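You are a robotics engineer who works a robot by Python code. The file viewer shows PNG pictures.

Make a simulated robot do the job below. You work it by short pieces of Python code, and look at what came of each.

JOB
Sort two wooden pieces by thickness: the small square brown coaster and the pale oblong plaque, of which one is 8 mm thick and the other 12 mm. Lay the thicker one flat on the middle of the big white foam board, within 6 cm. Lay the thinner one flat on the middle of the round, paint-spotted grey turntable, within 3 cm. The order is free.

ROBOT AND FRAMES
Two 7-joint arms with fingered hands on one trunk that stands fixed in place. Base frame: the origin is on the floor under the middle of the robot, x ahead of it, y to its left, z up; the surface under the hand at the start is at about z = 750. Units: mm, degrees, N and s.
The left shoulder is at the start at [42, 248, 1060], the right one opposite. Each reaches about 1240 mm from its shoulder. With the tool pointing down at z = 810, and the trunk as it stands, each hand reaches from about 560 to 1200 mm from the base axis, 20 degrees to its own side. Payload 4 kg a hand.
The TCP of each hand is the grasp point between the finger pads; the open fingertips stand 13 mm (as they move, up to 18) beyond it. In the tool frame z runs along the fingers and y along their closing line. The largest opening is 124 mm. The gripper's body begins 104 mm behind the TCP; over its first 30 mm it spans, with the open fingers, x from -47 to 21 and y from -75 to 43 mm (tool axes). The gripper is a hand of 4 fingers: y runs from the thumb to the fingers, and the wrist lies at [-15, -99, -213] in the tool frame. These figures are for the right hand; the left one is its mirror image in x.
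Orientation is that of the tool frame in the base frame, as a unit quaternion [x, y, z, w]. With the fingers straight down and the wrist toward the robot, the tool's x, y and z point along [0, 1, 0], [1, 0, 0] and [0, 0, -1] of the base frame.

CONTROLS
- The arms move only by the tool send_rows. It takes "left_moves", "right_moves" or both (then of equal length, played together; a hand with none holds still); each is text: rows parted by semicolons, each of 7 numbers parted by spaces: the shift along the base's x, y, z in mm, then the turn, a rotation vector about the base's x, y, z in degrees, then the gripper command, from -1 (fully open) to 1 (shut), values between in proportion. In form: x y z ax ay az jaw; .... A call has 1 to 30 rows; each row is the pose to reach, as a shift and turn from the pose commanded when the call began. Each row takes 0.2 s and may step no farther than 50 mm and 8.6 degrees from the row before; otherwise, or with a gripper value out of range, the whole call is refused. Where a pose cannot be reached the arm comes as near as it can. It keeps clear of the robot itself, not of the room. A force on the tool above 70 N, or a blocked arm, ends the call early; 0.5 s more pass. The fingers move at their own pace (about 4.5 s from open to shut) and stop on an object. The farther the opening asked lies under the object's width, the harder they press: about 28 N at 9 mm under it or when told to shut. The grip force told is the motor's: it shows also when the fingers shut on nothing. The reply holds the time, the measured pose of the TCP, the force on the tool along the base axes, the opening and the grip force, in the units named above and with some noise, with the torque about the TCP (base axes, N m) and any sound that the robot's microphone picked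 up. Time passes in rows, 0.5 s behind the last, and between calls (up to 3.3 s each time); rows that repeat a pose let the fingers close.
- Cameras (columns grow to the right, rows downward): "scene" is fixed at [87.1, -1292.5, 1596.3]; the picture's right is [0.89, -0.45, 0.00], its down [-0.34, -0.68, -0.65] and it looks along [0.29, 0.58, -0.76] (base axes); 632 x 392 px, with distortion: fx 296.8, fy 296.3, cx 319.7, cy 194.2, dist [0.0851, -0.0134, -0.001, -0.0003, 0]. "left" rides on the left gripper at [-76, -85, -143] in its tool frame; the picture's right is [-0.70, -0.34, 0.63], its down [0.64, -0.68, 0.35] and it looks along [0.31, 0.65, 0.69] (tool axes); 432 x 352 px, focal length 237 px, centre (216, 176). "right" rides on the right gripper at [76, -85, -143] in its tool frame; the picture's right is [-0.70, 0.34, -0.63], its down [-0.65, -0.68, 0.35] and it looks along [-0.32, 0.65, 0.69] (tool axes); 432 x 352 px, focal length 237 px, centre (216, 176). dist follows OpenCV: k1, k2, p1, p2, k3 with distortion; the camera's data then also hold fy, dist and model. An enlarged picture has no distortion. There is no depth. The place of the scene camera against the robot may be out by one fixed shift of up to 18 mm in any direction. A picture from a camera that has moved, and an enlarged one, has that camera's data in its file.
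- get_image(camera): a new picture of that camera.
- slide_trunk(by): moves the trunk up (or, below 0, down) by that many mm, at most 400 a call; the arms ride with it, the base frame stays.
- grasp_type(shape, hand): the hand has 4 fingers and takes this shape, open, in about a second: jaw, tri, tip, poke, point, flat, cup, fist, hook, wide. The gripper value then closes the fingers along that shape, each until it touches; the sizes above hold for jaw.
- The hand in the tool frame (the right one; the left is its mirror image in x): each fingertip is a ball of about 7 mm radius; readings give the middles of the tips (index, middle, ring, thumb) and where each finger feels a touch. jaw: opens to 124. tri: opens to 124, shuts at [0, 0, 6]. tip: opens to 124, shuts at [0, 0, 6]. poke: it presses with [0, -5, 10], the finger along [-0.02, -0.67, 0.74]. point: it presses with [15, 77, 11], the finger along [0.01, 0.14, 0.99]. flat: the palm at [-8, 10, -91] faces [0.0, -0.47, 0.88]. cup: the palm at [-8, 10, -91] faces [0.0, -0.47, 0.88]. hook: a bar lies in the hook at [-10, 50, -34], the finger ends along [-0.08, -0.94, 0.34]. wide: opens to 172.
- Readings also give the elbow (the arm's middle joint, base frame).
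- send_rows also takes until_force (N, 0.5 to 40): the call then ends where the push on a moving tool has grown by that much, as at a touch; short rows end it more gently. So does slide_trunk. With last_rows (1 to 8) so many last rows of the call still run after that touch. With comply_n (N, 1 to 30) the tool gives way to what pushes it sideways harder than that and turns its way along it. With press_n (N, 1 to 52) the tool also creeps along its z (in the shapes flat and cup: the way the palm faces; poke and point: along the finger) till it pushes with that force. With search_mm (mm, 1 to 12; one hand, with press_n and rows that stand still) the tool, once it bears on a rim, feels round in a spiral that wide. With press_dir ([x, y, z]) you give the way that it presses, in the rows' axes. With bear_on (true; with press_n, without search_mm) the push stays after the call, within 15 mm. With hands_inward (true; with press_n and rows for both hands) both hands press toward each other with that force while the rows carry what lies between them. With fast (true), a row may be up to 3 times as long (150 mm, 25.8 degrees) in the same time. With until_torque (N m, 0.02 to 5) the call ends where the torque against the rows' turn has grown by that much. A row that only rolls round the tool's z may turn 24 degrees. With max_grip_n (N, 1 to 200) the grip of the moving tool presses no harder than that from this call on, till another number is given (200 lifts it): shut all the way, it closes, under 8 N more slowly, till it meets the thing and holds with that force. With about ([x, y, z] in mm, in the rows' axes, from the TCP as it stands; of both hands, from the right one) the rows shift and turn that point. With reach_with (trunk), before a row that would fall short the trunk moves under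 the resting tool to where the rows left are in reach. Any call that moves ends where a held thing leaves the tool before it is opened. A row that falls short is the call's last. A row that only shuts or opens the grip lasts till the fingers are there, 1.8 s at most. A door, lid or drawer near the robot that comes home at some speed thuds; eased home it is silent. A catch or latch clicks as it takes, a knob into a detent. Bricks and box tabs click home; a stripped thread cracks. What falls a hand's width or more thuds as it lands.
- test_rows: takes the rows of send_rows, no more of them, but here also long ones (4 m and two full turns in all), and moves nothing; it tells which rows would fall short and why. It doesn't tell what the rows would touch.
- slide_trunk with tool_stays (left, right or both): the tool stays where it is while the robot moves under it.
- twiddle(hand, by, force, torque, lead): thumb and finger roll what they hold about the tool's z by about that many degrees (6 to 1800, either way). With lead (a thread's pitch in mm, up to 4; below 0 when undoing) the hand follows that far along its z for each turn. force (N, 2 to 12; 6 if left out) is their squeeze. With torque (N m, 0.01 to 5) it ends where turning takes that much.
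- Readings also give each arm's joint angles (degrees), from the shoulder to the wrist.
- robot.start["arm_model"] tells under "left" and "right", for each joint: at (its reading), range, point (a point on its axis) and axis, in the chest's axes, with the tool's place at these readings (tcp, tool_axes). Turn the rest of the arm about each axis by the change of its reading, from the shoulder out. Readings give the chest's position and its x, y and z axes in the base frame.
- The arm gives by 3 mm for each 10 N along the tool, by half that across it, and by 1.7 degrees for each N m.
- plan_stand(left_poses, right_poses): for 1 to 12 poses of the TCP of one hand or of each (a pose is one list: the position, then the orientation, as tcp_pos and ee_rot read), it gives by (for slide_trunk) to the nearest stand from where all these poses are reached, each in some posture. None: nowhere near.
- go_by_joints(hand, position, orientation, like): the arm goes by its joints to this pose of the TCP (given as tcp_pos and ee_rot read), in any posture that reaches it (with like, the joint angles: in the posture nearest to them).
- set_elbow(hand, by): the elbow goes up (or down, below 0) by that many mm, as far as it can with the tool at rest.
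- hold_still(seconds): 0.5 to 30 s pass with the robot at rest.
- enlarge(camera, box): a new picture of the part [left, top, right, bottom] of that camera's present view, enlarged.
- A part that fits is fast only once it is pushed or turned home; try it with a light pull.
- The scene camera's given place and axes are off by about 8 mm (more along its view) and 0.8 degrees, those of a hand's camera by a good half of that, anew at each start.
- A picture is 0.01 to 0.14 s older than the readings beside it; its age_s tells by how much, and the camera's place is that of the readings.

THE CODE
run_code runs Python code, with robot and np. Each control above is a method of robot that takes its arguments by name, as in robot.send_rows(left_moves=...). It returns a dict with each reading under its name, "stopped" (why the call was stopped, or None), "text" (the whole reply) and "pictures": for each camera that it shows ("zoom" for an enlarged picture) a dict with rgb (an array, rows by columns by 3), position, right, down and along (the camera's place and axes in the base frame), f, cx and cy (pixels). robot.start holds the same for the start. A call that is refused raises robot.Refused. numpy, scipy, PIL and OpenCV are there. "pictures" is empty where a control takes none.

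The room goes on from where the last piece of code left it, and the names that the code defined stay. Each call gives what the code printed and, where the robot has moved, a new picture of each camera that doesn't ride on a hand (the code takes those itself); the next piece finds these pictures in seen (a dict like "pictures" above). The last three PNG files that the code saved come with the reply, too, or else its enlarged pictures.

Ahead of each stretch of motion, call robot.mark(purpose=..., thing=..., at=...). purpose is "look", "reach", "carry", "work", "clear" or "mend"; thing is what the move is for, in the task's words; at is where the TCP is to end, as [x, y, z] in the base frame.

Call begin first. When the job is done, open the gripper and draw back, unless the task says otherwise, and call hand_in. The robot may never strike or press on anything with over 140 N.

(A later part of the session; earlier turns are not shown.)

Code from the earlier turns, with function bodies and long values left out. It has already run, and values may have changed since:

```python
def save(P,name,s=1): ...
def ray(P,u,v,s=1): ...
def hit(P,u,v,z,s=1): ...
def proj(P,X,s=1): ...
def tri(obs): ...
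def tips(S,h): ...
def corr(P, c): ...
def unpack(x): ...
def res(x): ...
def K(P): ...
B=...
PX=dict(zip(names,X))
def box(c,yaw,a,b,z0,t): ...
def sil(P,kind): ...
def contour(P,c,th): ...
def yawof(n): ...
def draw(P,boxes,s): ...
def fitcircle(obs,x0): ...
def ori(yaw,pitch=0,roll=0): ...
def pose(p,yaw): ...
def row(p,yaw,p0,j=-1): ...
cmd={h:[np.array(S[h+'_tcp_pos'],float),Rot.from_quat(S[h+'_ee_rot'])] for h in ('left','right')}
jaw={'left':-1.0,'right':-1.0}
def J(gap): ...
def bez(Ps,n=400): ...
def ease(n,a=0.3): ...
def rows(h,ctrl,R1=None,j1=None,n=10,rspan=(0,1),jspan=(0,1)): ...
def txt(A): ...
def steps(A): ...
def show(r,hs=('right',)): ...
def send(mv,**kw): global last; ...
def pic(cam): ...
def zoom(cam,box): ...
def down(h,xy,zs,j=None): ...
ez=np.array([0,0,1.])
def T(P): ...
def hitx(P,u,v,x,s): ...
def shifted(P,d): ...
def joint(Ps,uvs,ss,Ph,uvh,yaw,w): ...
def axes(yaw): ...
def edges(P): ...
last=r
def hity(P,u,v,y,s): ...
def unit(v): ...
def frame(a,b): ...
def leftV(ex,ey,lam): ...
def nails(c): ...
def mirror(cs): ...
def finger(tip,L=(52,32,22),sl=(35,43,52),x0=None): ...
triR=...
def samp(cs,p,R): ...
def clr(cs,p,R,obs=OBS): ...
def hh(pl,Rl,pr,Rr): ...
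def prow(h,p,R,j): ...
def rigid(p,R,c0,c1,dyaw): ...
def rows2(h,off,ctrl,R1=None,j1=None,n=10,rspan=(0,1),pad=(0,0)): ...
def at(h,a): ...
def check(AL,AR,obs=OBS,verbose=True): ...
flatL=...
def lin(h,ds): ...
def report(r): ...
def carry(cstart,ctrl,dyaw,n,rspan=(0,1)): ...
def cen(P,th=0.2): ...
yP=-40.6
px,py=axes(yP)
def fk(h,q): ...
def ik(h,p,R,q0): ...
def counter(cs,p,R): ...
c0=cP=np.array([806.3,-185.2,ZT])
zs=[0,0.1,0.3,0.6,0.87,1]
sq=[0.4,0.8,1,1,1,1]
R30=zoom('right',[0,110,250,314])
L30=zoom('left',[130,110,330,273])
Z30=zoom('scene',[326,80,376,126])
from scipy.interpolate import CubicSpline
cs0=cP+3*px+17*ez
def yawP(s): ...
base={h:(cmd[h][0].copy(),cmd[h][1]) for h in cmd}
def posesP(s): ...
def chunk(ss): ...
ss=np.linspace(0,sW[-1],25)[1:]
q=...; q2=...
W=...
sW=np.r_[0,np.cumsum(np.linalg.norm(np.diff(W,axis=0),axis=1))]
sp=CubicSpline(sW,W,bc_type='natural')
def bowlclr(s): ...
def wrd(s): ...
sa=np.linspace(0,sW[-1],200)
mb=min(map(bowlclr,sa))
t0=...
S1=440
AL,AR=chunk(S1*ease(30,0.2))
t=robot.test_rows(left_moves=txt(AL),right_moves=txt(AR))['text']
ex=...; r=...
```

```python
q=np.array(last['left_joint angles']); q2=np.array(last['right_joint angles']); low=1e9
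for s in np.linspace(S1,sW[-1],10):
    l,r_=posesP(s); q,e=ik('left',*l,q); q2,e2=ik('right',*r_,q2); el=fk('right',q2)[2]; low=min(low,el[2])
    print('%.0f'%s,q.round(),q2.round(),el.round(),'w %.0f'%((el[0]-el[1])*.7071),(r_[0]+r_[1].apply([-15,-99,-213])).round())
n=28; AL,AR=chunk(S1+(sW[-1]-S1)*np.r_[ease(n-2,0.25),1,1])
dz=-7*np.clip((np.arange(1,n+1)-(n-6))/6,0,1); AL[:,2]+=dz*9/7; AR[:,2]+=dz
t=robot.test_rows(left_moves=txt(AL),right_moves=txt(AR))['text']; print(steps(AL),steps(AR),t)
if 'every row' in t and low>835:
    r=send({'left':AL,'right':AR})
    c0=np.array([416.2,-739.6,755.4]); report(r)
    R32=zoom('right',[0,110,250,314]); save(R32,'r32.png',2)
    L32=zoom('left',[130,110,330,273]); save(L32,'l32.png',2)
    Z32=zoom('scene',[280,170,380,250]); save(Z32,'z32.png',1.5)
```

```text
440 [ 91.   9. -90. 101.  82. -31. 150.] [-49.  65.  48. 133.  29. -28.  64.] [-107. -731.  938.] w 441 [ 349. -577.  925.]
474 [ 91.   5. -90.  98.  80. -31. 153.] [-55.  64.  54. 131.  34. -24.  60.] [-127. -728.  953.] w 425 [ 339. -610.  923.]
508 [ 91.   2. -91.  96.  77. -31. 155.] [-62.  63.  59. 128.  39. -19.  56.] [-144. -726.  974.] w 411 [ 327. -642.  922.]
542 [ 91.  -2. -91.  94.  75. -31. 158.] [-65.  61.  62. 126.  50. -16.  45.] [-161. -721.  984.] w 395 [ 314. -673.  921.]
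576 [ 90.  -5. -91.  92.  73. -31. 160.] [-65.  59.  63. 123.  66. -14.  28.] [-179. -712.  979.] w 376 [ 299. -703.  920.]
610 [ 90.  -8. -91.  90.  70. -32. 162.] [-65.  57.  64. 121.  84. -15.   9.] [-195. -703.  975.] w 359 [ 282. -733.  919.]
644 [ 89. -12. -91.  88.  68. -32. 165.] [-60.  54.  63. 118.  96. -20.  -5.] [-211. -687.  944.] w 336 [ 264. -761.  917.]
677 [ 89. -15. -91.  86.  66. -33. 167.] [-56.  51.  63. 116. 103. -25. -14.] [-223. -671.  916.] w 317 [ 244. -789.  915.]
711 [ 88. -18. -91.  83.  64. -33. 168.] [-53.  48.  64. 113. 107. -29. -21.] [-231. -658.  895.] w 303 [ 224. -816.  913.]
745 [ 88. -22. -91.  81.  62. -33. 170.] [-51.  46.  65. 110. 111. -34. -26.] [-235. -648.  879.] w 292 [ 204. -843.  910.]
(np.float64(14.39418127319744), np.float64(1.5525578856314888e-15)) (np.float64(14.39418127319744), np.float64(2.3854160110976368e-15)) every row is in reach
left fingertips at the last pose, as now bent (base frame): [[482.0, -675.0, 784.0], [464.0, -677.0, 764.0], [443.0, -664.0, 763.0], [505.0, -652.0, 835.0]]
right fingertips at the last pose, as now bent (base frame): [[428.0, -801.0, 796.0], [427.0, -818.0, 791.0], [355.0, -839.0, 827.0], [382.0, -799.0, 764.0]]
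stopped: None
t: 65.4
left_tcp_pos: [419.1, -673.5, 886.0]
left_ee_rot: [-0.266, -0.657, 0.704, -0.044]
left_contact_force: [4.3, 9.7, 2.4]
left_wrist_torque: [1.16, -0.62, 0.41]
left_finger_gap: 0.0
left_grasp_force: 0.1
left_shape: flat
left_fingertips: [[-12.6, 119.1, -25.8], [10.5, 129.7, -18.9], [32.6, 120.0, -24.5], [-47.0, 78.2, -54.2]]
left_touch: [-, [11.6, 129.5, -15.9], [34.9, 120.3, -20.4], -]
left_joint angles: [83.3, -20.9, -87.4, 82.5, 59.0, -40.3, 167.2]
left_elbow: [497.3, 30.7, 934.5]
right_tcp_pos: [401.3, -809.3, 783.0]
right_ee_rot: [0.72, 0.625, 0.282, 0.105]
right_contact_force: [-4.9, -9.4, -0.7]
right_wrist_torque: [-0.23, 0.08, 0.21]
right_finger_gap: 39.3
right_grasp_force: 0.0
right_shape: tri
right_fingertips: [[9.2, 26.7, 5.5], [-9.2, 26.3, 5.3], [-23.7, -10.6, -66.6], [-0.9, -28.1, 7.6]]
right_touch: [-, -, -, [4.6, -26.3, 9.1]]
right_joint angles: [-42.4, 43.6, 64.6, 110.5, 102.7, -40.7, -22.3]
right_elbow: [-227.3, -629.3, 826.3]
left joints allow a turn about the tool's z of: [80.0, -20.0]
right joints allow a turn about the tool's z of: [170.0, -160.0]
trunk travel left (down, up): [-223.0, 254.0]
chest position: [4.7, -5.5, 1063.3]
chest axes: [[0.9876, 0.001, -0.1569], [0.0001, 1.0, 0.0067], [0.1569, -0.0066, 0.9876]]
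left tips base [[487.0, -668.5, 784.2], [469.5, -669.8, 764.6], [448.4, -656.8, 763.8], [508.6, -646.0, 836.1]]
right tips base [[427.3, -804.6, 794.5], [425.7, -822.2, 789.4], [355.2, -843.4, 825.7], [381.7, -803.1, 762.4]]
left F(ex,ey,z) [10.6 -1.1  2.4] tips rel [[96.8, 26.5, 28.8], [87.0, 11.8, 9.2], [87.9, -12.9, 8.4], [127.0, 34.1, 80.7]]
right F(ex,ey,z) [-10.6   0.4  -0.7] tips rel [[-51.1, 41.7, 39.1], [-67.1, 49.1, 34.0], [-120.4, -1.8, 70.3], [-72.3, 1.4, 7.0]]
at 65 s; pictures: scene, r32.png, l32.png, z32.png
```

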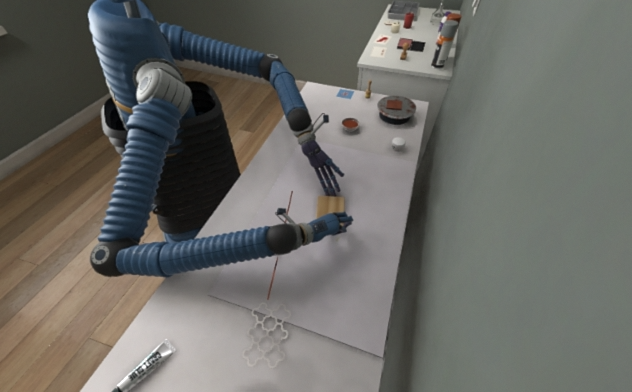

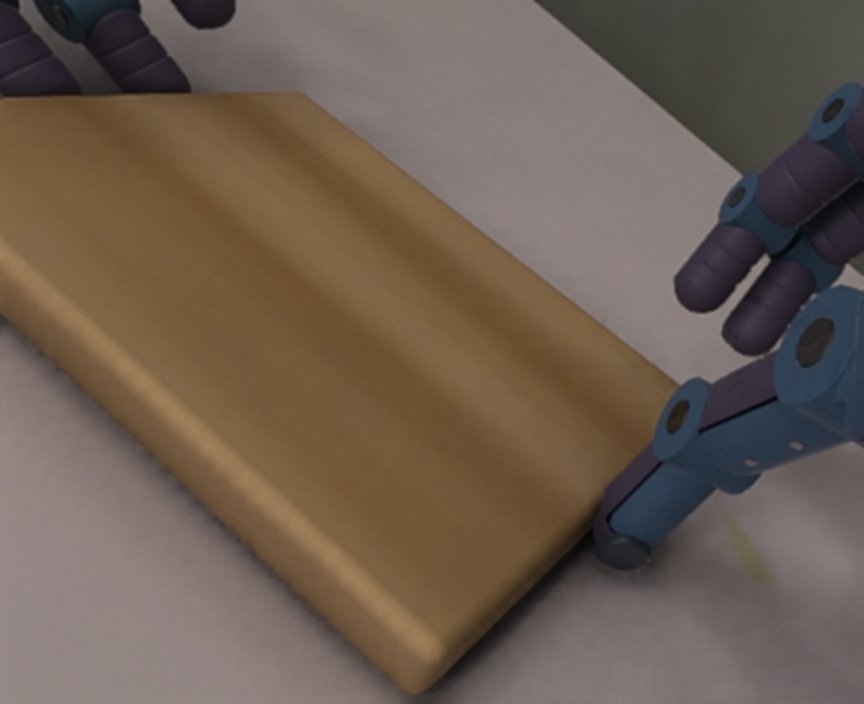

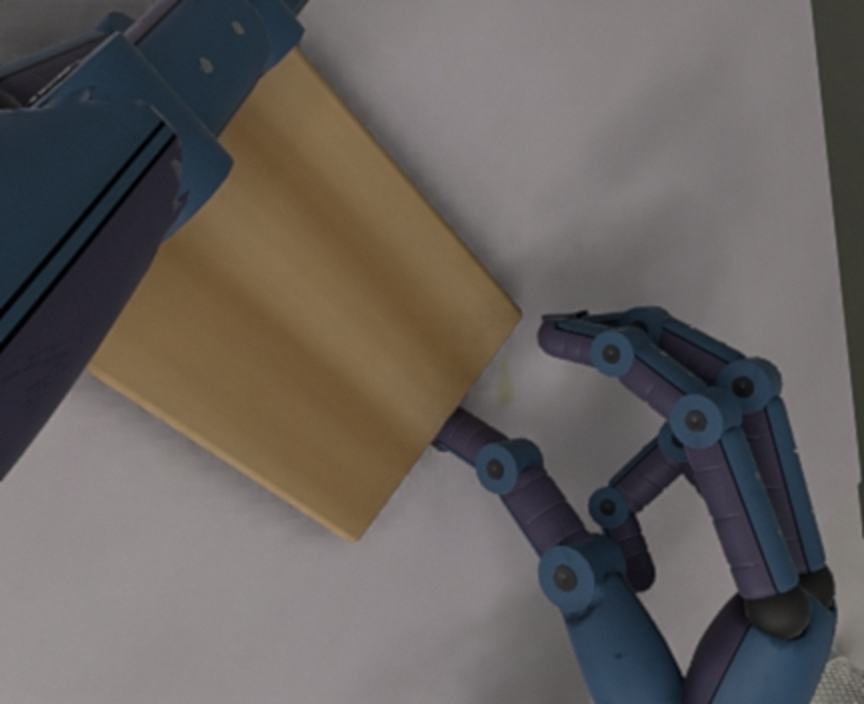

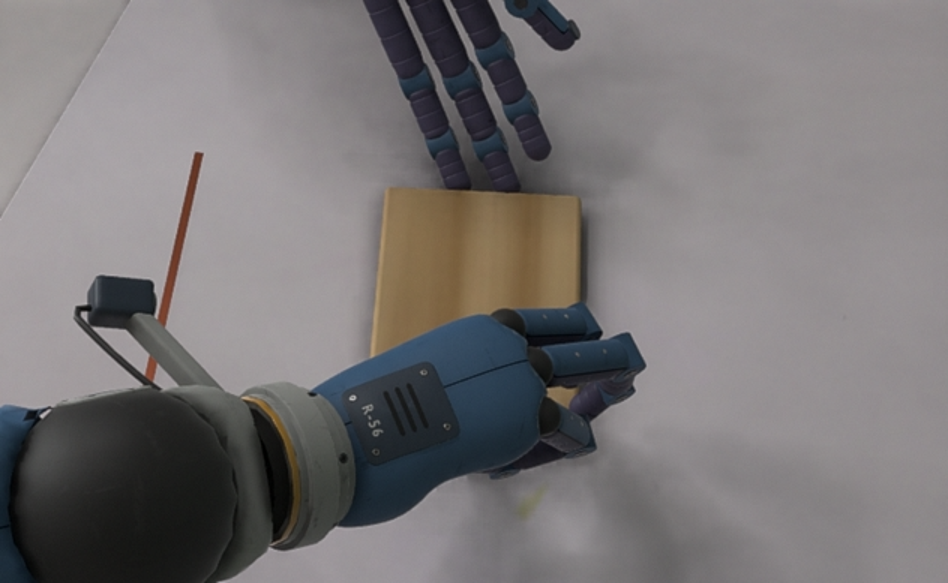

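```python
dl=[2*ex,5.5*ex+0.3*ez,10*ex+0.8*ez,15*ex+2*ez]; dr=[-1*ex-0.7*ez,-3.5*ex-0.7*ez,-7*ex-0.3*ez,-11*ex+1*ez]
n=12; e_=ease(n,0.35)
bl=bez([dl[-1],dl[-1]+25*ex+20*ez,np.array([60,190,150.])]); br=bez([dr[-1],dr[-1]-18*ex+20*ez,np.array([-10,-40,165.])])
dl+=[bl[int(s*399)] for s in e_]; dr+=[br[int(s*399)] for s in e_]
AL=lin('left',dl); AR=lin('right',dr); AR[AR[:,2]>12,6]=-1
q2=np.array(last['right_joint angles'])
for a in AR[::3]:
    q2,_=ik('right',*at('right',a),q2); print(a[:3],q2.round(),fk('right',q2)[2].round())
w,ok=check(AL,AR,verbose=False)
if ok and w>25:
    robot.mark(purpose='clear',thing='pale oblong plaque',at=at('right',AR[-1])[0].tolist())
    r=send({'left':AL,'right':AR}); report(r)
    Z33=zoom('scene',[190,130,440,380]); save(Z33,'z33.png',2)
    Z34=zoom('scene',[320,75,430,160]); save(Z34,'z34.png',1.5)
    L33=pic('left'); save(L33,'l33.png',2)
```

```text
[-0.5 -0.9 -0.7] [-42.  43.  64. 110. 103. -41. -23.] [-220. -628.  822.]
[-5.4 -9.6  1. ] [-41.  43.  64. 109. 104. -42. -25.] [-219. -628.  821.]
[ -8.  -14.8  11.2] [-42.  44.  66. 108. 105. -43. -24.] [-219. -630.  825.]
[-11.  -25.   51.8] [-43.  45.  70. 108. 105. -45. -22.] [-216. -641.  840.]
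[-11.1 -34.9 119.5] [-45.  48.  77. 108. 106. -49. -17.] [-207. -660.  865.]
[-10. -40. 165.] [-46.  51.  81. 107. 106. -51. -14.] [-198. -673.  882.]
(np.float64(35.82023713988417), np.float64(0.0)) (np.float64(25.251441413176785), np.float64(0.0)) worst 252.0 every row is in reach
left fingertips at the last pose, as now bent (base frame): [[542.0, -485.0, 934.0], [524.0, -488.0, 915.0], [503.0, -475.0, 914.0], [565.0, -462.0, 985.0]]
right fingertips at the last pose, as now bent (base frame): [[418.0, -841.0, 961.0], [417.0, -858.0, 956.0], [345.0, -879.0, 992.0], [372.0, -839.0, 929.0]]
stopped: None
t: 69.2
left_tcp_pos: [477.1, -486.3, 1038.3]
left_ee_rot: [-0.262, -0.643, 0.719, -0.037]
left_contact_force: [0.0, 0.4, -0.4]
left_wrist_torque: [-0.02, 0.03, 0.03]
left_finger_gap: 0.0
left_grasp_force: 0.0
left_shape: flat
left_fingertips: [[-12.6, 119.1, -25.8], [10.7, 129.5, -20.4], [32.4, 120.7, -25.5], [-47.0, 78.2, -54.2]]
left_joint angles: [93.2, -0.5, -78.4, 103.1, 73.6, -44.6, 165.3]
left_elbow: [559.3, 208.6, 1016.9]
right_tcp_pos: [390.6, -846.8, 949.3]
right_ee_rot: [0.721, 0.624, 0.285, 0.102]
right_contact_force: [0.4, 0.7, 0.6]
right_wrist_torque: [-0.03, 0.01, 0.02]
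right_finger_gap: 123.1
right_grasp_force: 0.0
right_shape: tri
right_fingertips: [[9.0, 69.5, 5.1], [-7.9, 68.9, 3.3], [-23.7, -10.6, -66.6], [0.8, -68.9, 1.2]]
right_joint angles: [-46.6, 50.8, 82.1, 108.0, 105.8, -51.3, -12.8]
right_elbow: [-203.6, -674.8, 886.3]
left joints allow a turn about the tool's z of: [130.0, -90.0]
right joints allow a turn about the tool's z of: [170.0, -160.0]
trunk travel left (down, up): [-223.0, 254.0]
chest position: [6.0, -6.5, 1065.0]
chest axes: [[0.9875, 0.001, -0.1576], [-0.0001, 1.0, 0.0058], [0.1576, -0.0057, 0.9875]]
left tips base [[542.9, -485.9, 934.9], [525.1, -486.1, 915.8], [504.7, -473.7, 914.4], [565.9, -461.8, 985.5]]
right tips base [[452.3, -851.1, 982.6], [449.8, -867.5, 979.0], [344.5, -881.2, 991.7], [333.4, -831.9, 913.9]]
left F(ex,ey,z) [ 0.3 -0.2 -0.4] tips rel [[283.2, -15.2, 179.5], [274.2, -30.5, 160.4], [275.0, -54.4, 159.0], [315.4, -7.1, 230.1]]
right F(ex,ey,z) [0.8 0.  0.6] tips rel [[-79.1, 86.5, 227.2], [-94.6, 92.4, 223.6], [-158.6, 7.6, 236.3], [-121.2, -26.4, 158.5]]
at 69 s; pictures: scene, z33.png, z34.png, l33.png
```

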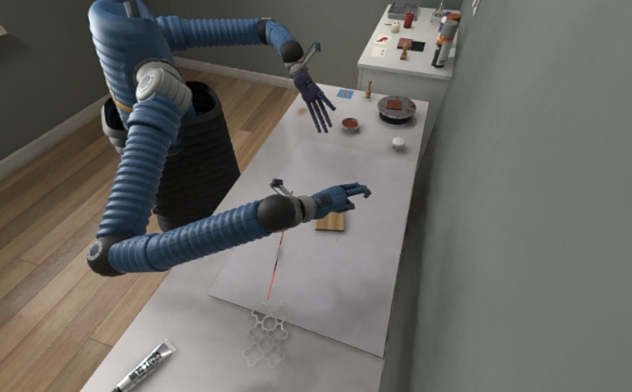

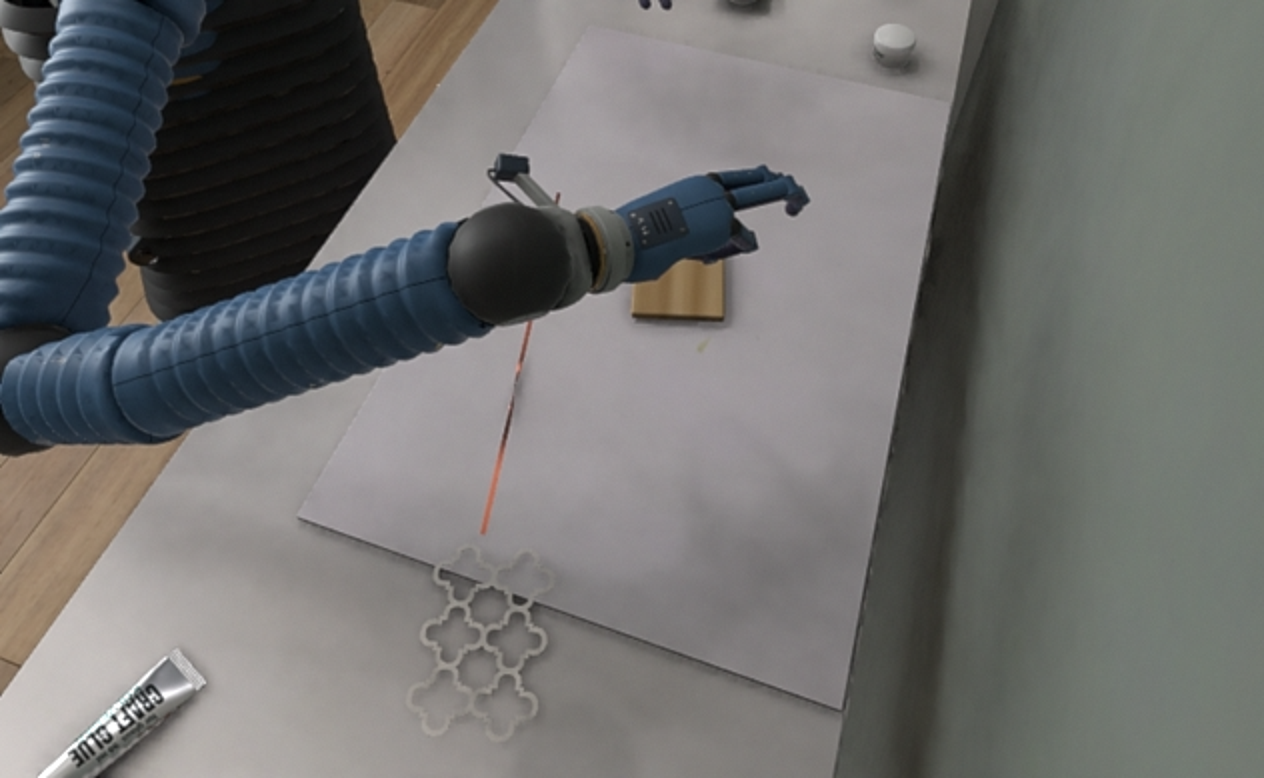

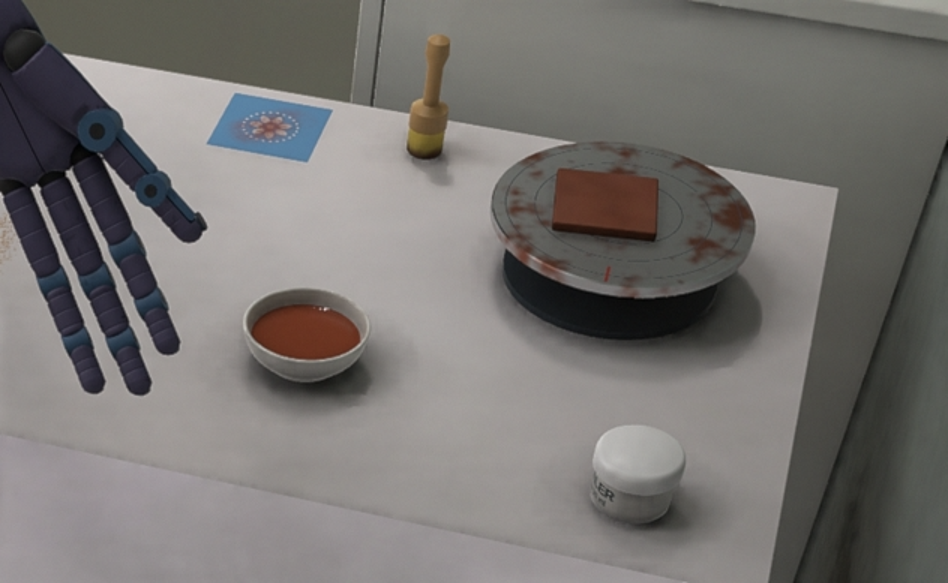

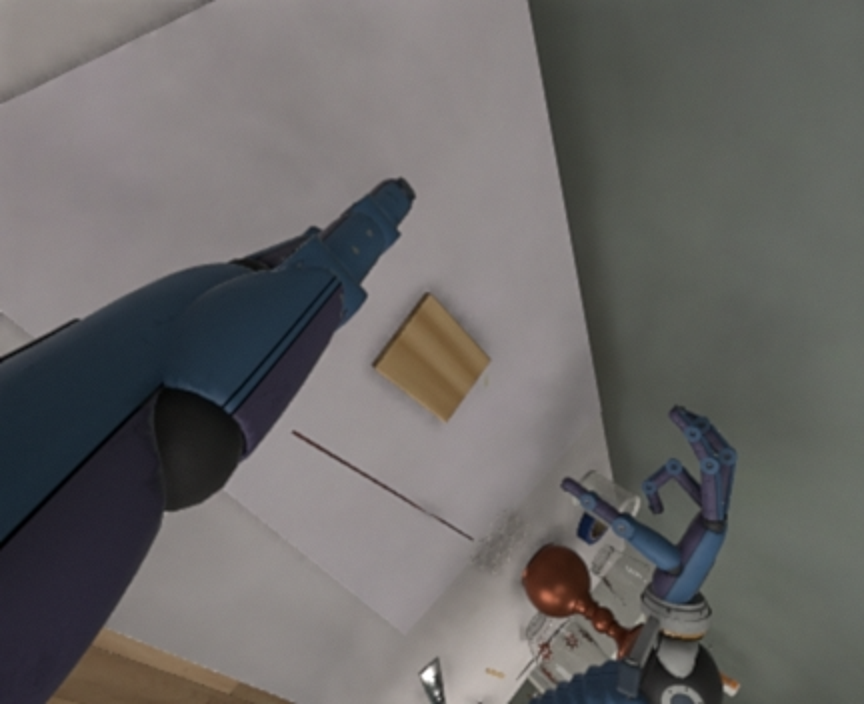

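```python
B2=np.array([hit(K(Z33),*p,756,2) for p in [(298,516),(587,26),(951,102),(841,709)]]); cb=B2.mean(0); print('board',cb,'moved',np.linalg.norm((B2-B)[:,:2],axis=1))
pq=np.array([hit(K(L33),*p,767.4,2) for p in [(376,367),(429,292),(492,359),(447,423)]]); print('plaque (left cam)',pq.mean(0),np.linalg.norm((pq.mean(0)-cb)[:2]))
a,b=[hit(K(Z33),*p,768,2) for p in [(631,314),(725,316)]]; d=unit(b-a); m=(a+b)/2+74*np.array([-d[1],d[0],0]); print('plaque (scene)',m,np.linalg.norm((m-cb)[:2]))
cq=np.array([hit(K(Z34),*p,812.3,1.5) for p in [(552,221),(557,168),(658,178),(656,231)]]); print('coaster',cq.mean(0),np.linalg.norm(cq.mean(0)[:2]-PX['ttc'][:2]))
```

```text
board [ 415.  -739.2  756. ] moved [0.4 4.4 1.3 0.4]
plaque (left cam) [ 420.9 -730.9  767.4] 10.160088270089522
plaque (scene) [ 416.9 -729.   768. ] 10.335522011015879
coaster [ 971.1 -324.9  812.3] 13.065935784930563
at 69 s; pictures: none, as the robot has not moved
```

Request:
hand_in()

```text
Handed in.
```

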